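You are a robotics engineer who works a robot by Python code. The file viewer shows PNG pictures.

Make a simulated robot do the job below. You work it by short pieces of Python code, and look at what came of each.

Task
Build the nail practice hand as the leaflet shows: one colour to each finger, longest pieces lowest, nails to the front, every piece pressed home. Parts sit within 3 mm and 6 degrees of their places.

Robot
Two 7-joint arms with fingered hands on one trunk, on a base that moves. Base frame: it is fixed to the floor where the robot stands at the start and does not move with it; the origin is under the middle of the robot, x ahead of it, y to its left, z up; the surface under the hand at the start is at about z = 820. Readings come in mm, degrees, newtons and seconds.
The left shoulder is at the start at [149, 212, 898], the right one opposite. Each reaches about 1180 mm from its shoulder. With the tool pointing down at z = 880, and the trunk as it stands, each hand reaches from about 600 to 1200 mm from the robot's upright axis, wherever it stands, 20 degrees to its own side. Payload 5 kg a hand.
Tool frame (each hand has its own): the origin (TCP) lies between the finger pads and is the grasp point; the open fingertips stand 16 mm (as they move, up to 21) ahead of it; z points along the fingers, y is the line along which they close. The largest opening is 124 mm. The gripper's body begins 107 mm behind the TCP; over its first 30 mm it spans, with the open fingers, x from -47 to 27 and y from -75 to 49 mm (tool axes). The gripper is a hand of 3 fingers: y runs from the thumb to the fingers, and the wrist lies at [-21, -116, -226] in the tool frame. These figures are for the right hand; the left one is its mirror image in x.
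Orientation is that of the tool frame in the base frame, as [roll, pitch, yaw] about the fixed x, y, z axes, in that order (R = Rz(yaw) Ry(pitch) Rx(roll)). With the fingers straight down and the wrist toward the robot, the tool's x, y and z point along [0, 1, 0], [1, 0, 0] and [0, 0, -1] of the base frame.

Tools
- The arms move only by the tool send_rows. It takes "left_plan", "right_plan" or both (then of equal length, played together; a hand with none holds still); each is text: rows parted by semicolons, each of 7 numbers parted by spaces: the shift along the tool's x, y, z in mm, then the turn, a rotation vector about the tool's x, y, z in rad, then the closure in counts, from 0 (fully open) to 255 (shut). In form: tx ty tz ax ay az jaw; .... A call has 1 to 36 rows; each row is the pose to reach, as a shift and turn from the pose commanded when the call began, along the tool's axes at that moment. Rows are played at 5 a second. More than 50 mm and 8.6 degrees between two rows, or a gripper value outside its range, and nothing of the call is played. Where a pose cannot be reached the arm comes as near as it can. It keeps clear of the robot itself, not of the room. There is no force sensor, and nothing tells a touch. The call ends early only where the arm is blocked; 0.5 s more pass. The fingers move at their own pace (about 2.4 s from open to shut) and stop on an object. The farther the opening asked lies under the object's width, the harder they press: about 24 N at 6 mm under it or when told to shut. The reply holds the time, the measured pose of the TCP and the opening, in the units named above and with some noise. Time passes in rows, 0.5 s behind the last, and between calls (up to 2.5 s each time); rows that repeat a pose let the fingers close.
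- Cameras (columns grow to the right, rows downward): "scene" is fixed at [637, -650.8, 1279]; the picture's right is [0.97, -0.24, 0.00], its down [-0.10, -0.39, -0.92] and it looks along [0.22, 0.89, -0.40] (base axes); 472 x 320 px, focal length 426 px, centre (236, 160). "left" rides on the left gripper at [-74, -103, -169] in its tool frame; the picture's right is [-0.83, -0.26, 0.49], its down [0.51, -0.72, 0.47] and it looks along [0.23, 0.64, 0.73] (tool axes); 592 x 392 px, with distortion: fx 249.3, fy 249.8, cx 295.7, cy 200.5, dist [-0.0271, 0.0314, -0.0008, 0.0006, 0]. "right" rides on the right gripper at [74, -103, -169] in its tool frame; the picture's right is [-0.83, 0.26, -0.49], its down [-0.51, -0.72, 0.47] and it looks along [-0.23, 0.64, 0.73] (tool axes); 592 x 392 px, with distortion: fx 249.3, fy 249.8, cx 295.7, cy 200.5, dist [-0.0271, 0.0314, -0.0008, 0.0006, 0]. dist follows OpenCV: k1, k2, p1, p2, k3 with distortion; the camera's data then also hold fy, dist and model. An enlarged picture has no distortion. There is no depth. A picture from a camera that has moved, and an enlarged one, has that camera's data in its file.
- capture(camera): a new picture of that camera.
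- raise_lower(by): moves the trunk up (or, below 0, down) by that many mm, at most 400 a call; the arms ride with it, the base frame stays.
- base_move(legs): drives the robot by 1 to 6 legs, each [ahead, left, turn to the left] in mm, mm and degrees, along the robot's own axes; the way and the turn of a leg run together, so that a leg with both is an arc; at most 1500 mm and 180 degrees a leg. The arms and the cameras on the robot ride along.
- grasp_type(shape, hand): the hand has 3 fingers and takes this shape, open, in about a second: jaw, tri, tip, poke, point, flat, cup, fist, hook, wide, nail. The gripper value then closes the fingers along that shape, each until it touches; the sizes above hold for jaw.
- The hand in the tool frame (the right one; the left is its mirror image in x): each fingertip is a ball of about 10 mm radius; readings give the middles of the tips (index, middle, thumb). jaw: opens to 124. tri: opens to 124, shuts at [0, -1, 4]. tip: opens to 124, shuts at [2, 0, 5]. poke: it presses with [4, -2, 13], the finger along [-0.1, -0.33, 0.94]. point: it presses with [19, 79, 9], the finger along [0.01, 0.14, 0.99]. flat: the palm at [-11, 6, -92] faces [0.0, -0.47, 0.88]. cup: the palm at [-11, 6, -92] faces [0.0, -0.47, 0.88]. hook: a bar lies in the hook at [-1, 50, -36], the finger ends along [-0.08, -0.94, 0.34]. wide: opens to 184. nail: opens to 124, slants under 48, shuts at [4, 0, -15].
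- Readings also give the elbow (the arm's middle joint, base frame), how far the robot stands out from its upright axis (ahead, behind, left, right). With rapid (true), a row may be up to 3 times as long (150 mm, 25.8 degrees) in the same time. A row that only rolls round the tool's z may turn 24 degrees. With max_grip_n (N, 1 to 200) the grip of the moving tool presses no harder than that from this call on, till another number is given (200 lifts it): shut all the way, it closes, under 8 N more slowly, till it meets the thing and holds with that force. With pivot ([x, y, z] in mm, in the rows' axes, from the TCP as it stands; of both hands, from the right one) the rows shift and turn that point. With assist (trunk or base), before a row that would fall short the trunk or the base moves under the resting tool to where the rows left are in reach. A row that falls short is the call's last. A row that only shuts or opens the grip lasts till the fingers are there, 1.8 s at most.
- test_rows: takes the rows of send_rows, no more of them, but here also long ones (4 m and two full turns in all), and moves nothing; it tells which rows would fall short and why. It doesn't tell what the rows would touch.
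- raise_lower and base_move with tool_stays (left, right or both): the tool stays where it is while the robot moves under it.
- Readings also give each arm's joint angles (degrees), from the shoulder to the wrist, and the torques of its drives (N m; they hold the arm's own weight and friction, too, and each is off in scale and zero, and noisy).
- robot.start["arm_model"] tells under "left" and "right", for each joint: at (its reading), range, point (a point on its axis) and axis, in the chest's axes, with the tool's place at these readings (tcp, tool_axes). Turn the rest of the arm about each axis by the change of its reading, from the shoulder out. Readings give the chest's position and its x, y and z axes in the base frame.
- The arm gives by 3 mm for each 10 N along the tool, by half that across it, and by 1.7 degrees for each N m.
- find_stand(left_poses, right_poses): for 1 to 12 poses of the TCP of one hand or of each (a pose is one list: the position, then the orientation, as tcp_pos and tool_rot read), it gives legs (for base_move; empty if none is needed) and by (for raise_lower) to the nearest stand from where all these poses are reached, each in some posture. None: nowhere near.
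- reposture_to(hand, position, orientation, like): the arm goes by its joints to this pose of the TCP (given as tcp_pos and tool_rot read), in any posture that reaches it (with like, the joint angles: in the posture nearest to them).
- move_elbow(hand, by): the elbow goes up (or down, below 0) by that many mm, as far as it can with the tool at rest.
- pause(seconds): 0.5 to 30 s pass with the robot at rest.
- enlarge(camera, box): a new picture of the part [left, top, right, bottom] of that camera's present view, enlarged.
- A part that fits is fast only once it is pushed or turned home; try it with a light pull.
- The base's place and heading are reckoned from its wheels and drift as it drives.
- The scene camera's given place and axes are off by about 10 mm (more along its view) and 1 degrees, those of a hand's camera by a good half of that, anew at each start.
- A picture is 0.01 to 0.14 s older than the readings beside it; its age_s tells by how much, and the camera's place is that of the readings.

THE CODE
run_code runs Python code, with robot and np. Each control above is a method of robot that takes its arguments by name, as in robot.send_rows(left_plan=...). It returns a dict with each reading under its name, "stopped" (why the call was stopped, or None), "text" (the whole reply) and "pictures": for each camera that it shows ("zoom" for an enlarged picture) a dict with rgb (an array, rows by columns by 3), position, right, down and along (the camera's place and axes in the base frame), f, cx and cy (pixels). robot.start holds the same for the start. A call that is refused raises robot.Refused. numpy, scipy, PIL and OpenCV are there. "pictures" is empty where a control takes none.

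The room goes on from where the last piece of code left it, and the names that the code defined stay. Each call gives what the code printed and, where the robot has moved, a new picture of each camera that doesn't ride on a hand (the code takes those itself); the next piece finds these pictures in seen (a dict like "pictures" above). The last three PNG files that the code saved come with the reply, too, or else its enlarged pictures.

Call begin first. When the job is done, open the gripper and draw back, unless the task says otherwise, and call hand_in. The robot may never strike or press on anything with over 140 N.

Request:
begin()

```text
The code runs in /workdir/runs/start0.
time_s: 0.0
left_tcp_pos: [627.2, 330.2, 1050.5]
left_tool_rot: [-180.0, 0.1, 90.0]
left_grip_width: 123.5
left_shape: jaw
left_fingertips: [[-8.9, 71.4, 3.6], [15.7, 71.2, 4.8], [0.0, -71.8, 2.5]]
left_joint angles: [141.2, 62.3, -40.4, 117.1, 86.7, -115.2, 48.0]
left_joint torques: [26.61, 1.34, 11.96, -7.81, -0.34, 1.32, -0.15]
left_elbow: [389.9, 622.0, 949.8]
right_tcp_pos: [643.7, -196.3, 1147.3]
right_tool_rot: [180.0, 0.0, 89.9]
right_grip_width: 123.5
right_shape: jaw
right_fingertips: [[8.7, 70.3, 4.4], [-15.9, 71.9, 4.5], [0.6, -71.9, 1.6]]
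right_joint angles: [163.2, 46.9, -58.8, 106.7, -89.1, 115.2, -121.7]
right_joint torques: [24.89, -7.74, 12.62, -3.82, -0.71, -0.16, 0.54]
right_elbow: [451.2, -536.6, 1078.4]
trunk travel left (down, up): [-100.0, 463.0]
robot x, y, heading: [-1.9, 0.2, 0.1]
stands out: [740.0, 305.0, 720.0, 634.0]
chest position: [134.7, -0.4, 912.1]
chest axes: [[0.7025, 0.0, -0.7117], [0.0, 1.0, 0.0], [0.7117, 0.0, 0.7025]]
at 0 s; pictures: scene
```

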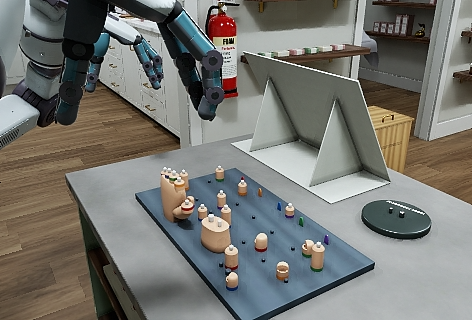

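```python
from PIL import Image
import json
print(robot.start.keys())
print(robot.start['arm_model'])
def save(p,name):
    Image.fromarray(p['rgb']).save(name)
r=robot.capture(camera='left'); print(r['text']); save(r['pictures']['left'],'l.png')
r=robot.capture(camera='right'); print(r['text']); save(r['pictures']['right'],'r.png')
r=robot.enlarge(camera='scene',box=[130,150,380,320]); print(r['text']); print({k:v for k,v in r['pictures']['zoom'].items() if k!='rgb'}); save(r['pictures']['zoom'],'z.png'); print(r['pictures']['zoom']['rgb'].shape)
```

```text
dict_keys(['stopped', 'text', 'time_s', 'left_tcp_pos', 'left_tool_rot', 'left_grip_width', 'left_shape', 'left_fingertips', 'left_joint angles', 'left_joint torques', 'left_elbow', 'right_tcp_pos', 'right_tool_rot', 'right_grip_width', 'right_shape', 'right_fingertips', 'right_joint angles', 'right_joint torques', 'right_elbow', 'trunk travel left (down, up)', 'robot x, y, heading', 'stands out', 'chest position', 'chest axes', 'pictures', 'arm_model'])
{'left': {'at': [141.18, 62.33, -40.41, 117.14, 86.7, -115.17, 47.97], 'range': [[-66.0, 170.0], [-23.0, 147.0], [-147.0, 147.0], [2.0, 144.0], [-164.0, 164.0], [-115.0, 115.0], [-172.0, 172.0]], 'point': [[20.0, 127.9, 0.0], [20.0, 211.7, 0.0], [61.8, 338.8, 51.9], [150.9, 624.6, 206.3], [108.2, 553.1, 325.9], [6.0, 351.3, 523.4], [60.5, 351.3, 516.1]], 'axis': [[0.0, -1.0, 0.0], [-0.7791, 0.0, 0.6269], [-0.2911, -0.8857, -0.3618], [0.9278, -0.3536, 0.1191], [0.3405, 0.6719, -0.6578], [-0.0989, -0.6701, -0.7357], [-0.9911, -0.0002, 0.1334]], 'slides': [False, False, False, False, False, False, False], 'tcp': [247.8, 330.0, 447.3], 'tool_axes': [[-0.0003, 1.0, -0.0007], [0.7029, 0.0007, 0.7112], [0.7112, -0.0003, -0.7029]]}, 'right': {'at': [163.23, 46.86, -58.84,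 106.72, -89.12, 115.16, -121.67], 'range': [[-66.0, 170.0], [-23.0, 147.0], [-147.0, 147.0], [2.0, 144.0], [-164.0, 164.0], [-115.0, 115.0], [-172.0, 172.0]], 'point': [[20.0, -128.0, 0.0], [20.0, -211.7, 0.0], [48.3, -316.5, 94.0], [103.0, -539.8, 340.1], [55.9, -450.0, 444.8], [-51.9, -218.7, 603.1], [2.7, -218.6, 595.8]], 'axis': [[0.0, -1.0, 0.0], [0.9575, 0.0, -0.2885], [0.1973, -0.7297, 0.6547], [-0.9283, -0.3538, -0.1147], [-0.3587, 0.7704, 0.5271], [-0.1125, 0.5249, -0.8437], [0.9912, 0.0001, -0.1321]], 'slides': [False, False, False, False, False, False, False], 'tcp': [190.0, -197.3, 527.2], 'tool_axes': [[-0.0001, 1.0, -0.0001], [0.702, 0.0001, 0.7121], [0.7121, 0.0, -0.702]]}}
taken
taken
1.88 times; it has an f, cx and cy of its own
{'position': array([ 637. , -650.8, 1279. ]), 'right': array([ 0.9703, -0.2418,  0.    ]), 'down': array([-0.0972, -0.3902, -0.9156]), 'along': array([ 0.2214,  0.8884, -0.4021]), 'f': 802.5, 'cx': 200.2, 'cy': 18.8, 'age_s': 0.095}
(320, 472, 3)
at 0 s; pictures: l.png, r.png, z.png
```

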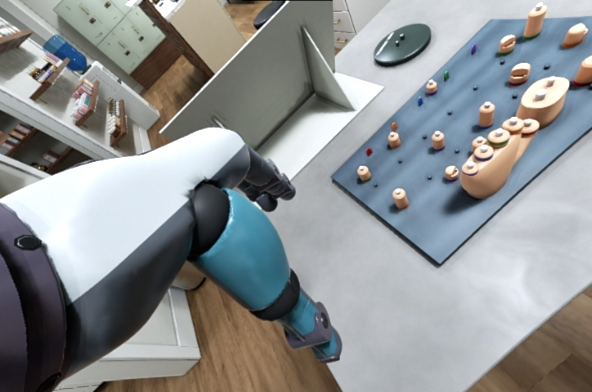

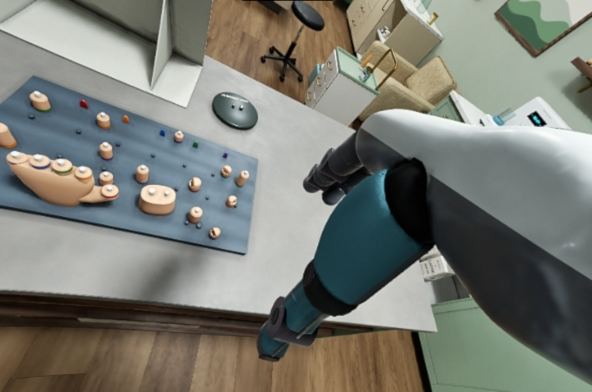

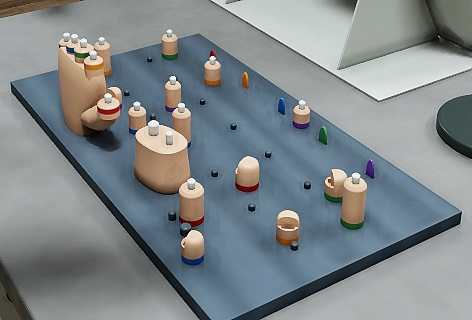

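```python
def zoom(cam,box,name,scale=2):
    r=robot.enlarge(camera=cam,box=box); p=r['pictures']['zoom']
    im=Image.fromarray(p['rgb']); 
    if scale!=1: im=im.resize((im.width*scale,im.height*scale),Image.LANCZOS)
    im.save(name); return p
zoom('scene',[140,160,260,260],'a.png')
zoom('scene',[210,200,350,300],'b.png')
zoom('right',[0,60,270,260],'c.png')
```

```text
at 0 s; pictures: a.png, b.png, c.png
```

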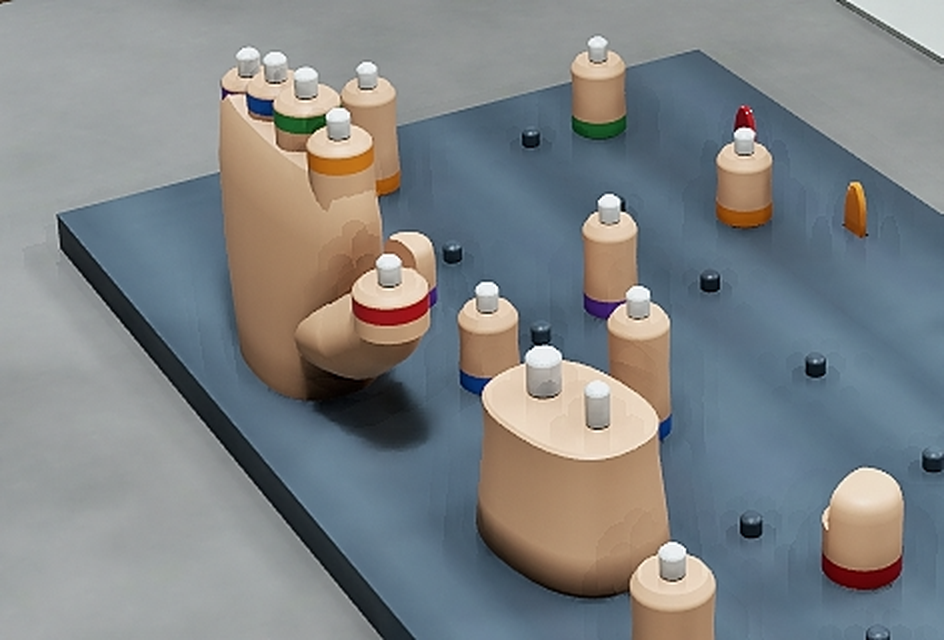

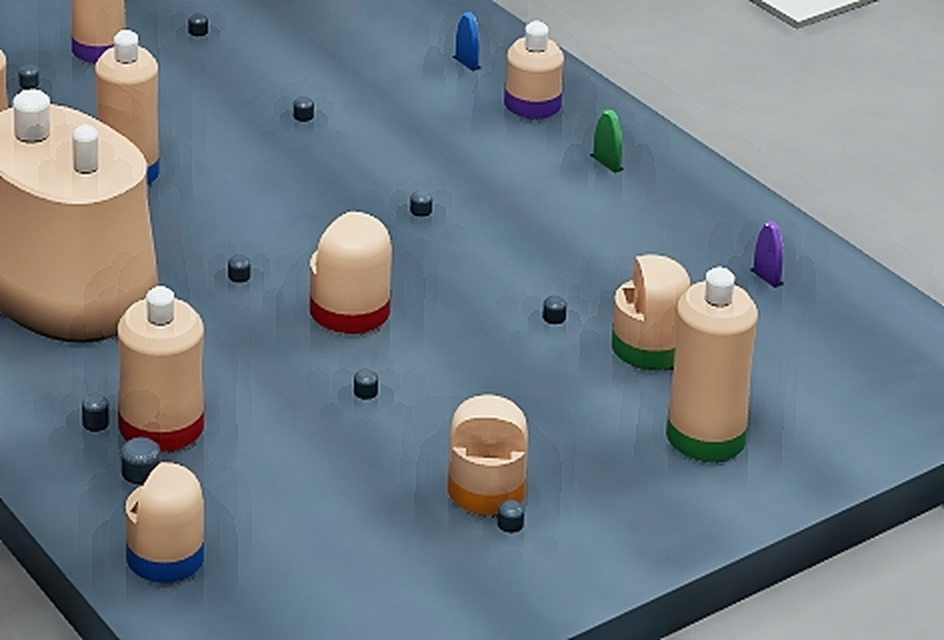

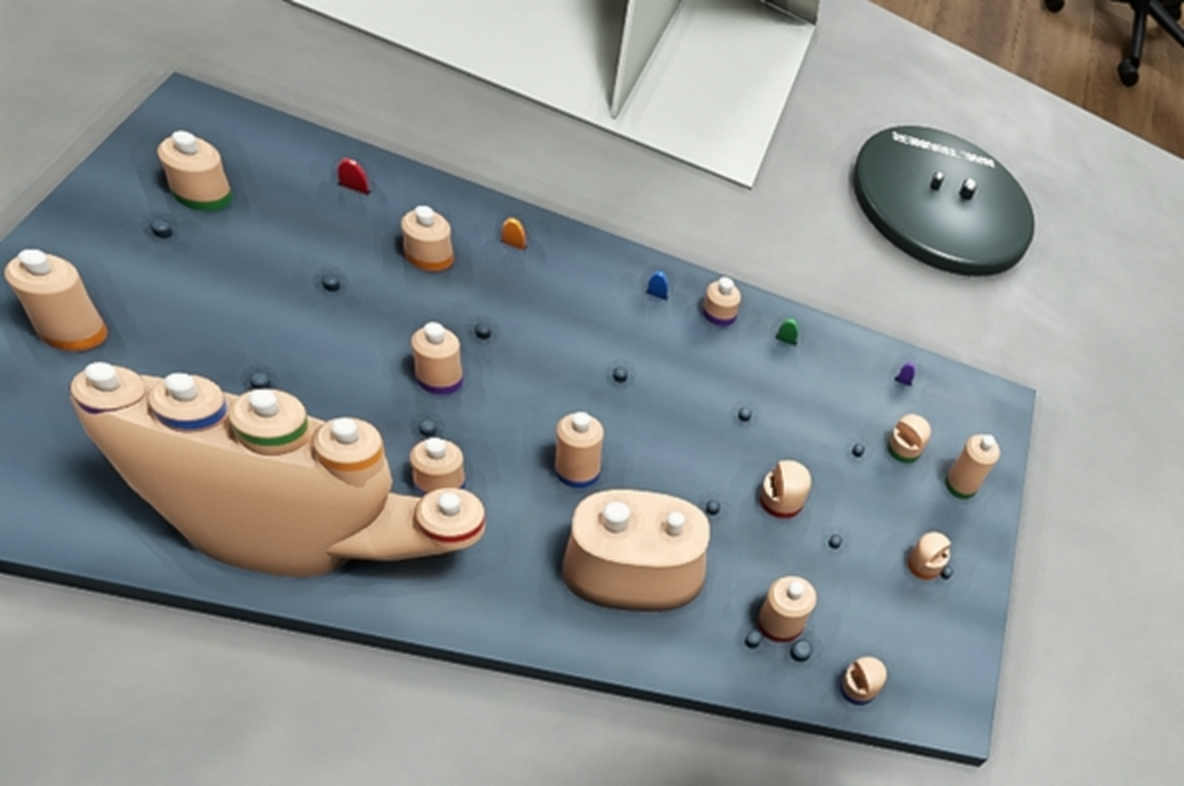

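```python
import cv2
from scipy.spatial.transform import Rotation as Rot
def ray(p,u,v):
    if p.get('dist') is not None:
        K=np.array([[p['f'],0,p['cx']],[0,p.get('fy',p['f']),p['cy']],[0,0,1]])
        x,y=cv2.undistortPoints(np.array([[[u,v]]],float),K,np.array(p['dist'],float))[0,0]
    else:
        x=(u-p['cx'])/p['f']; y=(v-p['cy'])/p.get('fy',p['f'])
    d=x*np.array(p['right'])+y*np.array(p['down'])+np.array(p['along'])
    return np.array(p['position'],float),d/np.linalg.norm(d)
def onz(p,u,v,z):
    o,d=ray(p,u,v); return o+d*(z-o[2])/d[2]
def tri(obs):
    A=np.zeros((3,3));b=np.zeros(3);L=[]
    for p,u,v in obs:
        o,d=ray(p,u,v);M=np.eye(3)-np.outer(d,d);A+=M;b+=M@o;L.append((o,M))
    X=np.linalg.solve(A,b); return X,[round(float(np.linalg.norm(M@(X-o))),1) for o,M in L]
np.set_printoptions(precision=1,suppress=True)
S=robot.start['pictures']['scene']
Lp=robot.capture(camera='left')['pictures']['left'];Rp=robot.capture(camera='right')['pictures']['right']
print({k:v for k,v in Rp.items() if k!='rgb'})
for n,(u,v) in dict(tray1=(135,193),tray2=(236,168),tray3=(375,263),disc=(396,217),st1=(231,144),st2=(332,204),st3=(390,182),table1=(66,174),table_far=(472,205)).items(): print(n,onz(S,u,v,820))
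for n,(u,v) in dict(tray2=(35,77),tray3=(258,160),tray4=(246,252),disc=(235,111),st2=(186,106),tablecorner=(436,331),te=(0,290),tf=(355,130),tf2=(207,57)).items(): print(n,onz(Rp,u,v,820))
print(tri([(S,358,80),(Lp,290,2)]))
print(tri([(S,243,53),(Lp,161,133)]))
```

```text
{'position': array([ 542.4, -123.9, 1316.1]), 'right': array([ 0.3, -0.8,  0.5]), 'down': array([-0.7, -0.5, -0.5]), 'along': array([ 0.6, -0.2, -0.7]), 'f': 249.3, 'cx': 295.7, 'cy': 200.5, 'fy': 249.8, 'dist': array([-0.,  0., -0.,  0.,  0.]), 'model': 'radial', 'age_s': 0.094}
tray1 [621.5 237.6 820. ]
tray2 [877.4 313.7 820. ]
tray3 [1015.7 -124.1  820. ]
disc [1138.1    1.5  820. ]
st1 [903.7 479.9 820. ]
st2 [1034.3   82.8  820. ]
st3 [1216.1  146.9  820. ]
table1 [457.8 381.6 820. ]
table_far [1325.7    5.7  820. ]
tray2 [897.3 303.2 820. ]
tray3 [1031.7 -139.8  820. ]
tray4 [ 778.  -215.2  820. ]
disc [1151.2  -11.9  820. ]
st2 [1057.9   88.   820. ]
tablecorner [ 833.5 -809.   820. ]
te [571.5  62.5 820. ]
tf [1480.5 -419.1  820. ]
tf2 [1295.5  156.2  820. ]
(array([1119.2,  183.5, 1057.8]), [6.1, 6.1])
(array([ 940.3,  488.6, 1077.9]), [1.3, 1.3])
at 0 s; pictures: none, as the robot has not moved
```

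```python
def R_of(rpy): return Rot.from_euler('xyz',rpy,degrees=True).as_matrix()
def rpy_of(R): return Rot.from_matrix(R).as_euler('xyz',degrees=True)
def Rz(a): return Rot.from_euler('z',a,degrees=True).as_matrix()
def Ry(a): return Rot.from_euler('y',a,degrees=True).as_matrix()
def Rx(a): return Rot.from_euler('x',a,degrees=True).as_matrix()
RD=np.array([[0,1,0],[1,0,0],[0,0,-1.]])
last=robot.start
def meas(h,r=None):
    r=r or last
    return np.array(r[h+'_tcp_pos'],float),R_of(r[h+'_tool_rot'])
cmd={h:meas(h) for h in('left','right')}
jaw={'left':0,'right':0}
for h,poses in dict(left=[([1350,550,1200],-90),([1300,650,1200],-60),([1250,650,1150],-45)],right=[([1400,100,1200],90),([1350,0,1150],60)]).items():
    for p,yaw in poses:
        r=robot.find_stand(**{h+'_poses':[list(p)+list(rpy_of(Rz(yaw)@RD))]}); print(h,p,yaw,r['text'])
zoom('right',[200,0,592,260],'a.png')
zoom('left',[0,0,400,260],'b.png')
zoom('right',[205,85,265,135],'c.png')
```

```text
left [1350, 550, 1200] -90 legs: [[675.0, 750.0, 0.0]]
by: 200.0
left [1300, 650, 1200] -60 legs: [[675.0, 750.0, 0.0]]
by: 0.0
left [1250, 650, 1150] -45 legs: [[450.0, 675.0, 0.0]]
by: 100.0
right [1400, 100, 1200] 90 legs: [[1200.0, 900.0, 0.0]]
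by: 400.0
right [1350, 0, 1150] 60 legs: [[375.0, -225.0, 0.0], [0.0, 0.0, 60.0]]
by: 300.0
at 0 s; pictures: scene, a.png, b.png, c.png
```

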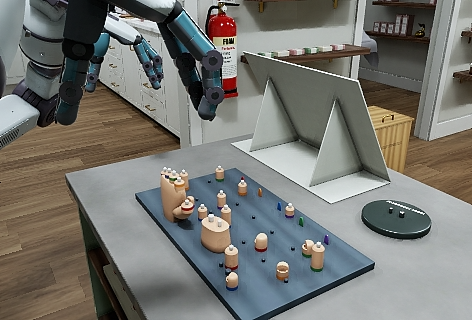

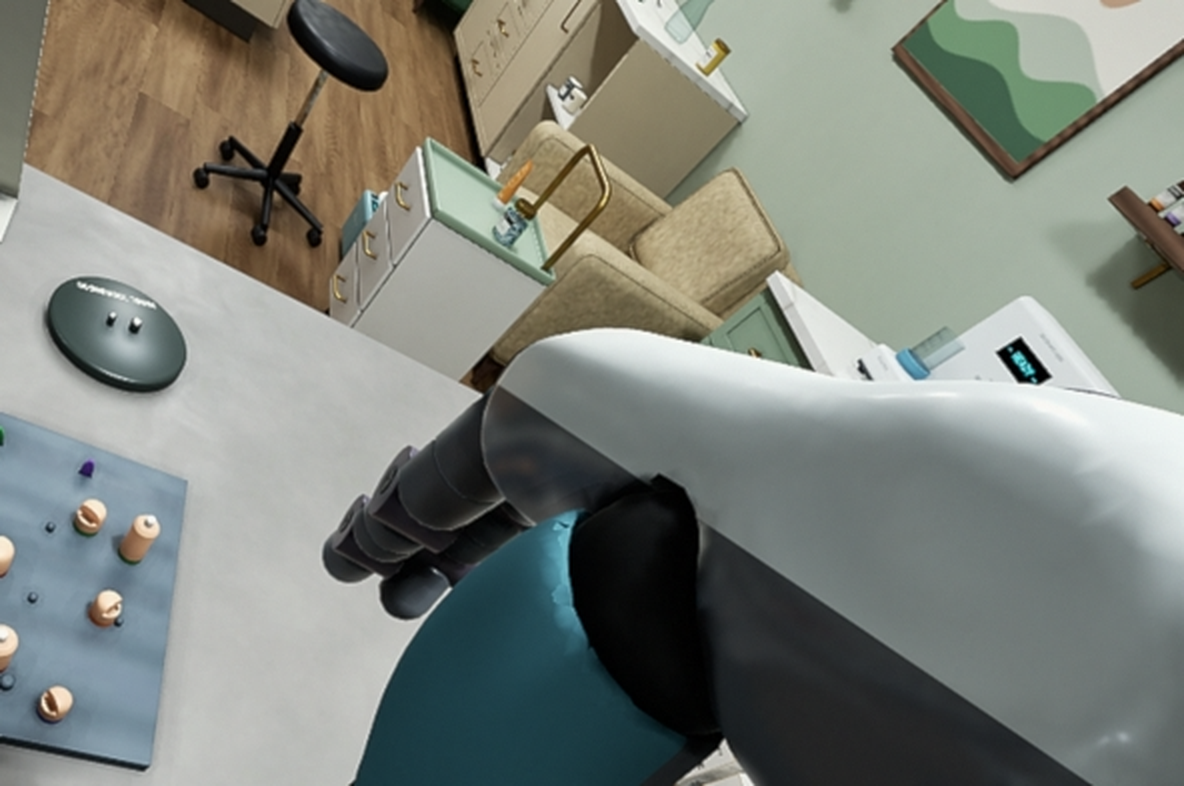

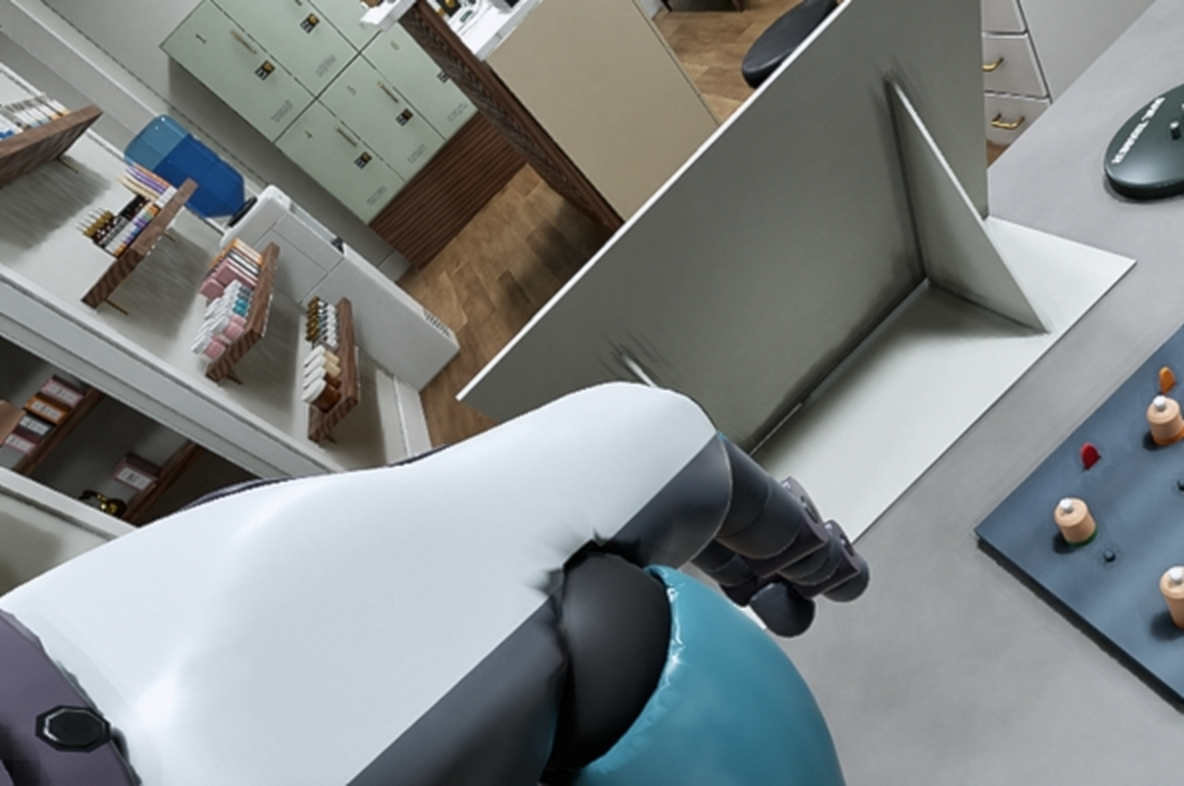

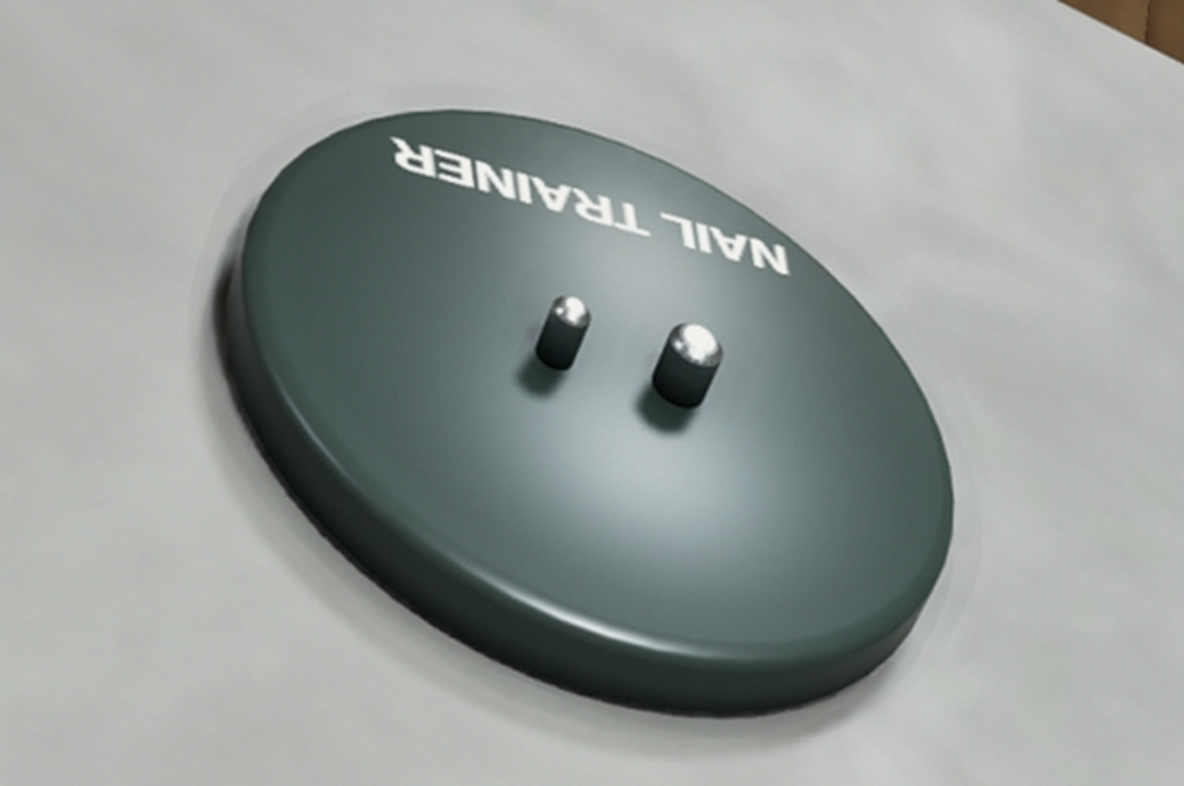

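```python
from scipy.optimize import least_squares
AM=robot.start['arm_model']
def chest(r=None):
    r=r or last
    return np.array(r['chest position'],float),np.array(r['chest axes'],float).T
def rotm(ax,a):
    K=np.array([[0,-ax[2],ax[1]],[ax[2],0,-ax[0]],[-ax[1],ax[0],0]]); return np.eye(3)+np.sin(a)*K+(1-np.cos(a))*K@K
def fk(h,q,ch=None,pts=False):
    m=AM[h]; R=np.eye(3); t=np.zeros(3); P=[]
    for i in range(7):
        ax=np.array(m['axis'][i]);ax=ax/np.linalg.norm(ax);p=np.array(m['point'][i])
        P.append(R@p+t)
        Ri=rotm(ax,np.radians(q[i]-m['at'][i]))
        t=R@(p-Ri@p)+t; R=R@Ri
    pos=R@np.array(m['tcp'])+t; Rt=R@np.array(m['tool_axes']).T
    cp,cR=ch or chest()
    if pts: return cR@pos+cp,cR@Rt,[cR@x+cp for x in P]
    return cR@pos+cp,cR@Rt
for h in('left','right'):
    p,R,P=fk(h,last[h+'_joint angles'],pts=True); print(p,rpy_of(R),np.array(P))
def ik(h,pos,R,q0,ch=None,margin=3):
    rg=np.array(AM[h]['range']); lo=rg[:,0]+margin; hi=rg[:,1]-margin
    q0=np.clip(q0,lo+.01,hi-.01)
    def f(q):
        p,Rr=fk(h,q,ch); return np.r_[p-pos,300*Rot.from_matrix(Rr@R.T).as_rotvec(),0.005*(q-q0)]
    s=least_squares(f,q0,bounds=(lo,hi),max_nfev=60); return s.x,np.linalg.norm(s.fun[:6])
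CAM={'left':dict(t=np.array([-74,-103,-169.]),R=np.array([[-0.83,-0.26,0.49],[0.51,-0.72,0.47],[0.23,0.64,0.73]]).T),
     'right':dict(t=np.array([74,-103,-169.]),R=np.array([[-0.83,0.26,-0.49],[-0.51,-0.72,0.47],[-0.23,0.64,0.73]]).T)}
for h,p in(('left',Lp),('right',Rp)):
    t,R=meas(h); print(R.T@(p['position']-t), (R.T@np.array([p['right'],p['down'],p['along']]).T).T.tolist())
r=robot.raise_lower(by=150); print(r['text']); last=r
```

```text
[ 627.2  329.6 1050.3] [-180.     0.    90.1] [[ 148.8  127.5  897.9]
 [ 148.8  211.3  897.9]
 [ 215.1  338.4  904.6]
 [ 387.7  624.1  949.7]
 [ 442.8  552.6 1064.2]
 [ 511.5  350.9 1275.8]
 [ 544.6  350.9 1231.9]]
[ 643.3 -198.3 1147.2] [-180.   -0.   90.] [[ 148.8 -128.4  897.9]
 [ 148.8 -212.1  897.9]
 [ 235.5 -317.   943.7]
 [ 449.  -540.5 1077.5]
 [ 490.5 -450.8 1184.6]
 [ 527.6 -219.7 1372.8]
 [ 560.7 -219.6 1328.8]]
[ -73.6 -102.7 -168.6] [[-0.829339335846043, -0.2615999999999998, 0.4938482216414717], [0.5077218012061931, -0.7216999999999999, 0.47041457522055874], [0.23337670325690196, 0.6408, 0.7312937948437276]]
[  72.2 -101.4 -168.8] [[-0.8294416344913088, 0.26334804911444915, -0.49269999999999997], [-0.5089570848821792, -0.7198127991000401, 0.47199999999999986], [-0.23037949566019264, 0.6422030659996535, 0.7311000000000001]]
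time_s: 2.4
left_tcp_pos: [627.8, 328.1, 1199.9]
left_tool_rot: [-179.7, 0.1, 90.0]
left_grip_width: 123.5
left_shape: jaw
left_fingertips: [[-8.9, 71.4, 3.6], [15.7, 71.2, 4.8], [0.0, -71.8, 2.5]]
left_joint angles: [128.1, 58.4, -37.8, 113.6, 80.4, -115.2, 44.6]
left_joint torques: [29.99, 4.43, 12.29, -5.42, -0.28, 1.49, -0.13]
left_elbow: [371.6, 607.9, 1091.8]
right_tcp_pos: [644.9, -197.0, 1296.4]
right_tool_rot: [-179.9, -0.1, 90.0]
right_grip_width: 123.8
right_shape: jaw
right_fingertips: [[8.7, 70.3, 4.4], [-15.9, 71.9, 4.5], [0.6, -71.9, 1.6]]
right_joint angles: [149.9, 44.5, -56.1, 103.4, -95.1, 115.2, -125.2]
right_joint torques: [28.44, -6.4, 13.66, -2.69, -0.63, -0.21, 0.57]
right_elbow: [432.3, -528.0, 1216.7]
trunk travel left (down, up): [-250.0, 313.0]
robot x, y, heading: [-1.9, 0.2, 0.1]
stands out: [741.0, 300.0, 704.0, 621.0]
chest position: [89.1, -0.2, 1072.6]
chest axes: [[0.7939, 0.0001, -0.6081], [0.0, 1.0, 0.0001], [0.6081, -0.0001, 0.7939]]
at 2 s; pictures: scene
```

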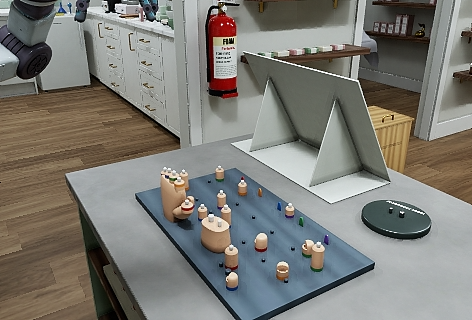

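```python
np.set_printoptions(precision=2,suppress=True)
for i in range(4):
    r=robot.capture(camera='left'); p=r['pictures']['left']; print(p['position'],p['along'].tolist(),[k for k in r.keys()])
for i in range(3):
    r=robot.pause(seconds=0.5); print(r['left_tcp_pos'],r['left_tool_rot'],r['left_joint angles'],r['chest position']); last=r
    p=robot.capture(camera='left')['pictures']['left']; print('   ',p['position'],p['along'].tolist())
L2=robot.capture(camera='left')['pictures']['left'];R2=robot.capture(camera='right')['pictures']['right']
save(L2,'l.png');save(R2,'r.png')
```

```text
[ 527.3  255.8 1369.1] [0.6379, 0.2329, -0.734] ['stopped', 'text', 'taken', 'pictures']
[ 527.3  255.8 1369.1] [0.6379, 0.2329, -0.734] ['stopped', 'text', 'taken', 'pictures']
[ 527.3  255.8 1369.1] [0.6379, 0.2329, -0.734] ['stopped', 'text', 'taken', 'pictures']
[ 527.3  255.8 1369.1] [0.6379, 0.2329, -0.734] ['stopped', 'text', 'taken', 'pictures']
[629.0, 329.2, 1200.5] [-179.8, 0.1, 90.0] [128.1, 58.4, -37.7, 113.6, 80.4, -115.2, 44.6] [88.6, -0.1, 1073.6]
    [ 526.3  256.2 1370.1] [0.6397, 0.2312, -0.733]
[628.8, 329.3, 1200.6] [-179.8, 0.1, 90.0] [128.1, 58.4, -37.7, 113.6, 80.4, -115.2, 44.6] [88.5, -0.1, 1073.6]
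    [ 526.1  256.2 1370.2] [0.6398, 0.2312, -0.733]
[628.8, 329.3, 1200.7] [-179.8, 0.1, 90.0] [128.2, 58.4, -37.7, 113.6, 80.4, -115.2, 44.6] [88.5, -0.1, 1073.6]
    [ 526.   256.2 1370.3] [0.6398, 0.2312, -0.7329]
at 4 s; pictures: scene, l.png, r.png
```

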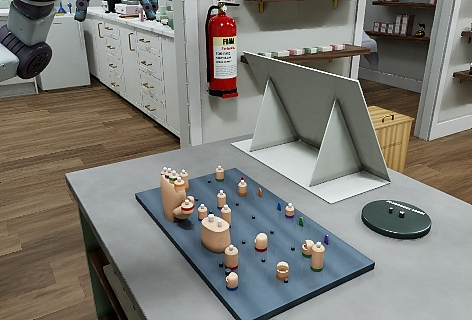

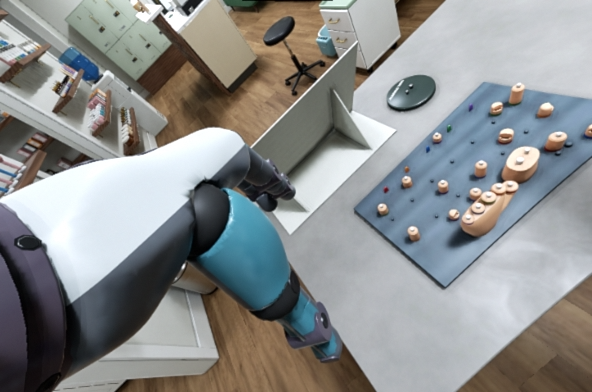

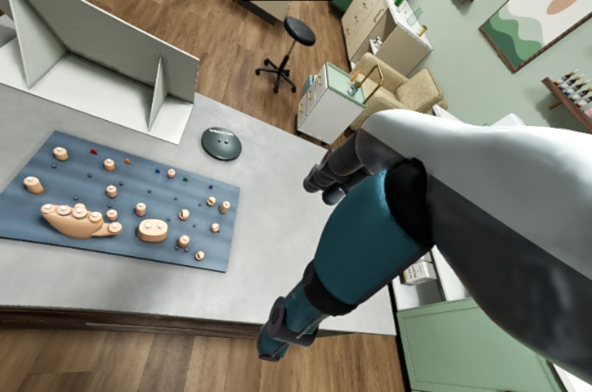

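```python
TR=tri([(S,358,80),(L2,358,40),(R2,199,59)]);print(TR)
TL=tri([(S,243,53),(Lp,161,133)]);print(TL)
BR=tri([(S,390,180),(L2,353,110),(R2,193,103)]);print(BR)
print(tri([(S,332,204),(L2,397,129),(R2,178,145)]))
print('disc',tri([(S,396,216),(L2,412,92),(R2,222,143)]))
print('table corner',onz(R2,396,335,820),onz(R2,0,305,820),onz(R2,195,93,820),onz(R2,330,150,820),onz(L2,376,391,820),onz(L2,591,272,820),onz(L2,310,290,820),onz(L2,445,0,820),onz(L2,356,85,820))
TR=TR[0];TL=TL[0];BR=BR[0];BL=BR+TL-TR
LC=(TL+BR)/2; n=np.cross(TR-TL,TR-BR); n/=np.linalg.norm(n); n*=np.sign(n[0]); print(LC,n)
def campose(h,p,R): return p+R@CAM[h]['t'],R@CAM[h]['R']
def px(h,p,R,X):
    c,Rc=campose(h,p,R); v=Rc.T@(X-c); return np.array([295.7+249.3*v[0]/v[2],200.5+249.8*v[1]/v[2],v[2]])
def freeview(h,u,v):
    if h=='left': u=592-u
    # distance inside the free region (right cam convention)
    return min(u-15,v-15,377-v,(290-u) if v>100 else 577-u, (250-u) if v>290 else 999)
from scipy.optimize import minimize
rng=np.random.default_rng(0)
for h,shift in (('left',[0,0,0]),('right',[0,0,0]),('right',[-20,400,0]),('left',[90,30,0]),('right',[80,430,0])):
    cp,cR=chest(); ch=(cp+shift,cR); rg=np.array(AM[h]['range']);best=None
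    def cost(q):
        p,R,P=fk(h,q,ch,True); c,Rc=campose(h,p,R)
        d=c-LC; s=-100*(d@n)/np.linalg.norm(d)
        for X in (TL,TR,BR,BL):
            u,v,z=px(h,p,R,X)
            s+= 300 if z<50 else min(200,0.5*max(0,-freeview(h,u,v)))
        s+=max(0,1180-p[2])+max(0,1180-P[5][2])+max(0,1050-P[3][2])
        return s
    for k in range(6):
        s=minimize(cost,np.clip(np.array(last[h+'_joint angles'])+rng.normal(0,30,7),rg[:,0]+6,rg[:,1]-6),method='Powell',bounds=rg+[5,-5],options=dict(maxfev=1500))
        if best is None or s.fun<best.fun: best=s
    p,R=fk(h,best.x,ch); print(h,shift,best.fun,best.x,p,rpy_of(R),campose(h,p,R)[0])
```

```text
(array([1074.2 ,   95.68, 1087.08]), [4.1, 7.0, 10.2])
(array([ 940.25,  488.64, 1077.9 ]), [1.3, 1.3])
(array([1213.56,  138.5 ,  830.69]), [3.9, 9.0, 12.4])
(array([1038.21,   81.77,  822.87]), [4.9, 2.9, 7.8])
disc (array([1127.44,  -15.37,  834.09]), [2.3, 8.2, 10.1])
table corner [ 831.74 -815.65  820.  ] [559.9  102.35 820.  ] [1292.77  164.36  820.  ] [1475.78 -401.22  820.  ] [526.58 410.13 820.  ] [577.96  30.7  820.  ] [741.78 472.25 820.  ] [1424.75 -308.71  820.  ] [1318.06   77.89  820.  ]
[1076.9   313.57  954.29] [0.82 0.29 0.49]
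left [0, 0, 0] -31.388860770536 [ 157.22   37.97  -87.64   42.03   89.21 -108.83   90.02] [ 900.81  438.94 1250.99] [-144.2    12.49  175.75] [ 931.44  452.01 1459.64]
right [0, 0, 0] -13.716079152089813 [149.31  -0.13 -70.89  46.39 -89.49  76.12 -53.98] [ 932.68  264.23 1306.92] [-117.43  -35.16    6.55] [ 907.65  158.13 1487.93]
right [-20, 400, 0] -19.901269570632582 [137.79  25.46 -60.01  52.49 -86.83  90.31 -83.21] [ 954.75  304.44 1215.41] [-121.42  -30.27   17.87] [ 958.92  210.67 1404.72]
left [90, 30, 0] -32.00186130518985 [ 131.65   54.01  -39.26   46.47   79.18 -107.51   70.58] [ 931.55  639.57 1180.  ] [-125.84   29.98  171.57] [ 916.02  719.41 1375.01]
right [80, 430, 0] -32.06957104947197 [146.04  30.77 -76.57  71.07 -88.78 100.67 -53.79] [ 980.37  320.96 1180.  ] [-138.93  -16.99    5.04] [ 997.03  288.94 1388.19]
at 4 s; pictures: none, as the robot has not moved
```

```python
from scipy.spatial.transform import Slerp
def sync(h=None):
    for k in ([h] if h else ['left','right']): cmd[k]=meas(k)
sync()
def interp(p0,R0,p1,R1,step,astep,minrows=1):
    rv=Rot.from_matrix(R0.T@R1).as_rotvec(); a=np.degrees(np.linalg.norm(rv))
    N=int(max(minrows,np.ceil(np.linalg.norm(p1-p0)/step),np.ceil(a/astep)))
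    return [(p0+(p1-p0)*k/N,R0@Rot.from_rotvec(rv*k/N).as_matrix()) for k in range(1,N+1)]
def rows_txt(h,poses,jaws):
    p0,R0=cmd[h]; out=[]
    for (p,R),j in zip(poses,jaws):
        t=R0.T@(p-p0); a=Rot.from_matrix(R0.T@R).as_rotvec()
        out.append('%.3f %.3f %.3f %.5f %.5f %.5f %.1f'%(*t,*a,j))
    return '; '.join(out)
def play(h,poses,jaws=None,quiet=False,**kw):
    global last
    if jaws is None: jaws=[jaw[h]]*len(poses)
    for i in range(0,len(poses),36):
        ps=poses[i:i+36]; js=jaws[i:i+36]
        r=robot.send_rows(**{h+'_plan':rows_txt(h,ps,js)},**kw); last=r
        jaw[h]=js[-1]
        if r['stopped']:
            print('STOPPED',r['stopped']); sync(h); print(r['text']); return r
        cmd[h]=(np.array(ps[-1][0],float),ps[-1][1])
    if not quiet: status(h)
    return r
def status(h):
    p,R=meas(h); print(h,'t',last['time_s'],'pos',p,'rpy',rpy_of(R),'err',p-cmd[h][0],np.degrees(Rot.from_matrix(R@cmd[h][1].T).as_rotvec()),'w',last[h+'_grip_width'],'q',last[h+'_joint angles'])
def path(h,wps,step=30,astep=6):
    p0,R0=cmd[h]; poses=[]
    for p,R in wps:
        p=np.array(p0 if p is None else p,float); R=R0 if R is None else R
        poses+=interp(p0,R0,p,R,step,astep); p0,R0=p,R
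    return poses
def goto(h,p=None,R=None,step=30,astep=6,hold=0,**kw):
    poses=path(h,[(p,R)],step,astep); poses+=[poses[-1]]*hold
    return play(h,poses,**kw)
def test(h,wps):
    poses=path(h,wps,150,25); r=robot.test_rows(**{h+'_plan':rows_txt(h,poses,[jaw[h]]*len(poses))}); print(r['text']); return r
test('left',[([880,439,1270],R_of([-144.2,12.49,175.75]))])
```

```text
every row is in reach
left fingertips at the last pose, as now bent (base frame): [[901.0, 494.0, 1229.0], [877.0, 495.0, 1223.0], [865.0, 381.0, 1310.0]]
at 4 s; pictures: scene
```

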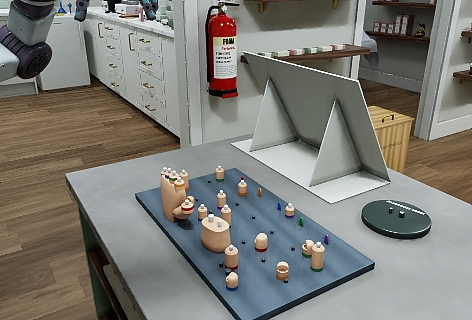

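```python
goto('left',[890,439,1260],R_of([-144.2,12.49,175.75]),step=30,astep=5,hold=2)
L3=robot.capture(camera='left')['pictures']['left'];save(L3,'l.png')
R3=robot.capture(camera='right')['pictures']['right'];save(R3,'r.png')
```

```text
left t 8.2 pos [ 890.8  438.9 1260.3] rpy [-144.3   12.7  175.7] err [ 0.8 -0.1  0.3] [ 0.08 -0.22 -0.03] w 124.0 q [152.2, 37.8, -71.0, 43.5, 76.4, -115.0, 89.9]
at 8 s; pictures: scene, l.png, r.png
```

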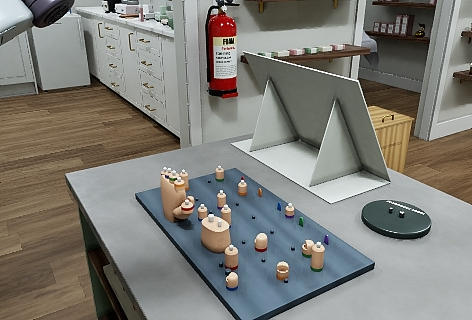

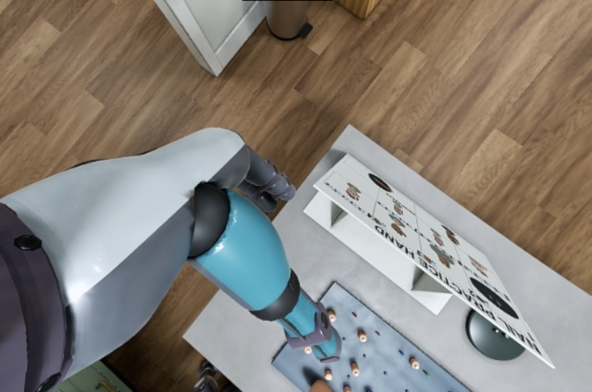

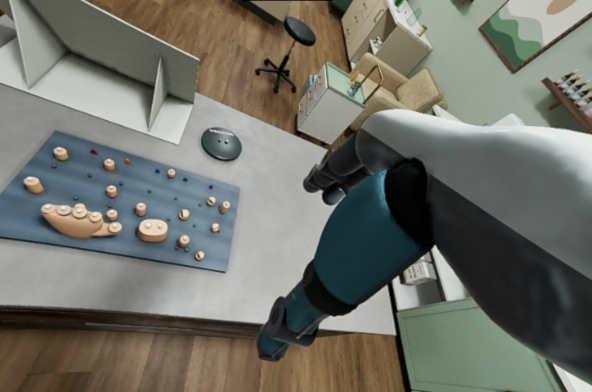

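```python
def proj(p,X):
    X=np.asarray(X,float); d=X-np.array(p['position'])
    z=d@np.array(p['along']); x=d@np.array(p['right'])/z; y=d@np.array(p['down'])/z
    if p.get('dist') is not None:
        k1,k2,p1,p2,k3=p['dist']; r2=x*x+y*y; s=1+k1*r2+k2*r2*r2+k3*r2**3
        x,y=x*s+2*p1*x*y+p2*(r2+2*x*x),y*s+p1*(r2+2*y*y)+2*p2*x*y
    return np.stack([p['cx']+p['f']*x,p['cy']+p.get('fy',p['f'])*y],-1)
def mosaic(cam,G,tile=(98,65)):
    base=robot.capture(camera=cam)['pictures'][cam]; H,W=base['rgb'].shape[:2]
    uv=proj(base,G); out=cv2.remap(base['rgb'],uv[...,0].astype('f4'),uv[...,1].astype('f4'),cv2.INTER_CUBIC)
    sx,sy=int(tile[0]*.8),int(tile[1]*.8)
    ok=(uv[...,0]>=0)&(uv[...,0]<W)&(uv[...,1]>=0)&(uv[...,1]<H)
    ix=(uv[...,0]//sx).astype(int);iy=(uv[...,1]//sy).astype(int)
    for a,b in set(zip(ix[ok].tolist(),iy[ok].tolist())):
        m=ok&(ix==a)&(iy==b)
        l=int(np.clip(a*sx-(tile[0]-sx)//2,0,W-tile[0]));t=int(np.clip(b*sy-(tile[1]-sy)//2,0,H-tile[1]))
        z=robot.enlarge(camera=cam,box=[l,t,l+tile[0],t+tile[1]])['pictures']['zoom']
        w=proj(z,G); im=cv2.remap(z['rgb'],w[...,0].astype('f4'),w[...,1].astype('f4'),cv2.INTER_CUBIC,borderMode=cv2.BORDER_REPLICATE)
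        out[m]=im[m]
    return out
def grid(o,ex,ey,W,H):
    u,v=np.meshgrid(np.arange(W),np.arange(H)); return o+u[...,None]*ex+v[...,None]*ey
TL=tri([(S,243,53),(Lp,161,133),(L3,314,185)]);TR=tri([(S,358,80),(L2,358,40),(R2,199,59),(L3,555,366)]);print(TL,TR)
# leaflet plane by its four corners in this picture
cs=[(555,366),(314,185),(347,154),(484,254)]
P4=[onz(L3,*cs[0],1083),onz(L3,*cs[1],1083),onz(L3,*cs[2],825),onz(L3,*cs[3],825)];print(np.array(P4))
a,b,c,d=P4
ex=(b-a)/1300; ey=(c-b)/900
G=grid(a-30*ex-30*ey,ex,ey,1360,960)
Image.fromarray(mosaic('left',G)).save('a.png')
```

```text
(array([ 948.77,  493.85, 1076.05]), [6.8, 2.4, 6.9]) (array([1077.63,   97.6 , 1085.21]), [5.9, 6.9, 10.0, 3.3])
[[1080.44   98.59 1083.  ]
 [ 954.91  491.8  1083.  ]
 [1094.6   536.21  825.  ]
 [1221.41  139.83  825.  ]]
at 8 s; pictures: a.png
```

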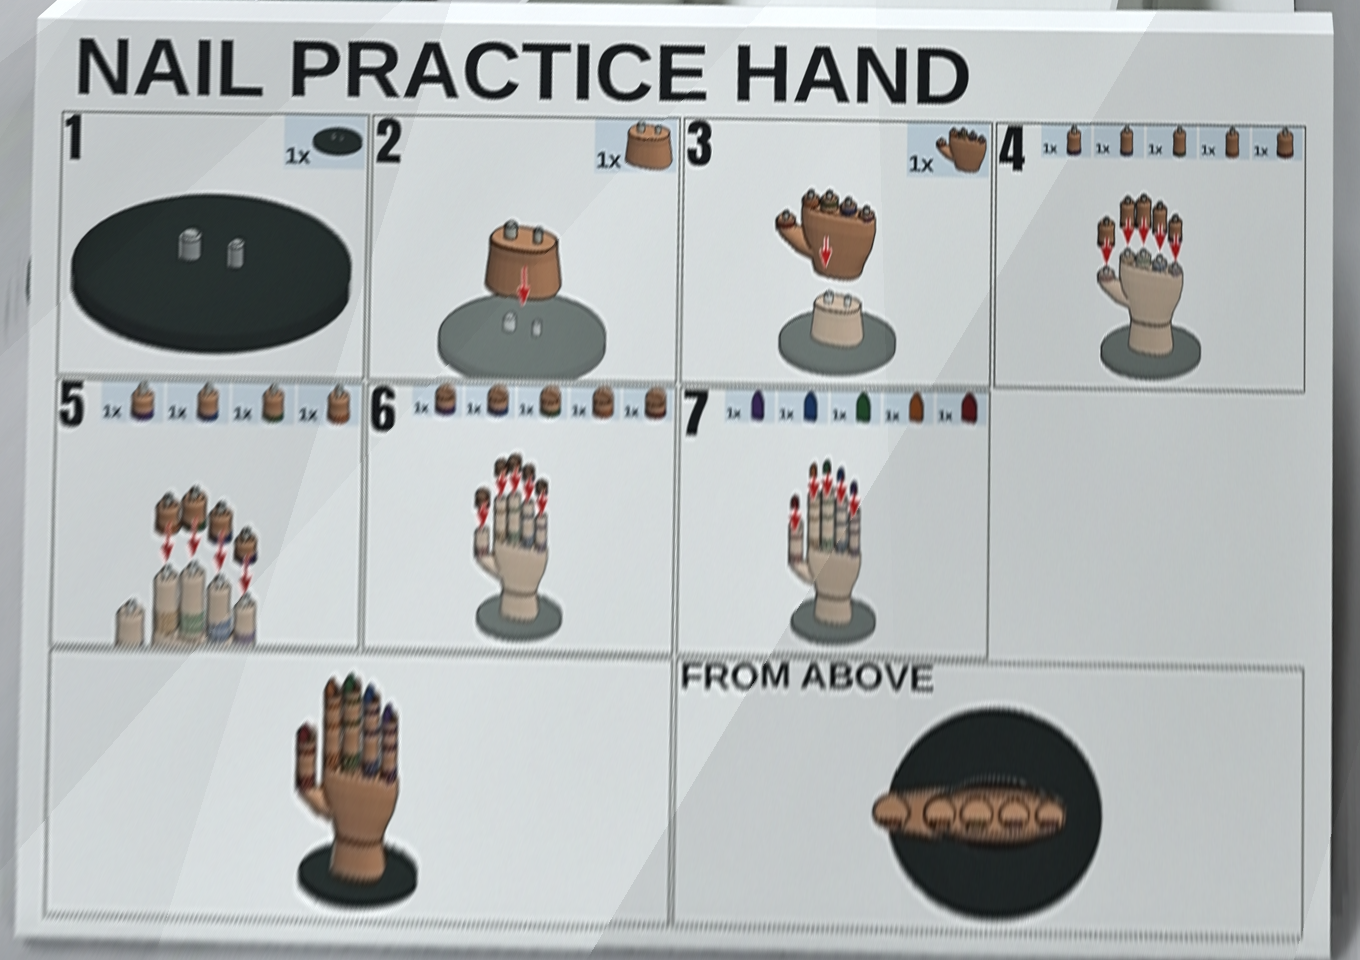

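```python
o=a-30*ex-30*ey
def panel(x0,y0,x1,y1,s): return mosaic('left',grid(o+x0*ex+y0*ey,ex/s,ey/s,int((x1-x0)*s),int((y1-y0)*s)))
Image.fromarray(np.hstack([panel(250,660,470,920,3),panel(850,670,1120,930,3)])).save('a.png')
Image.fromarray(panel(360,380,1000,660,2.4)).save('b.png')
Image.fromarray(panel(360,110,1310,390,1.7)).save('c.png')
```

```text
at 8 s; pictures: a.png, b.png, c.png
```

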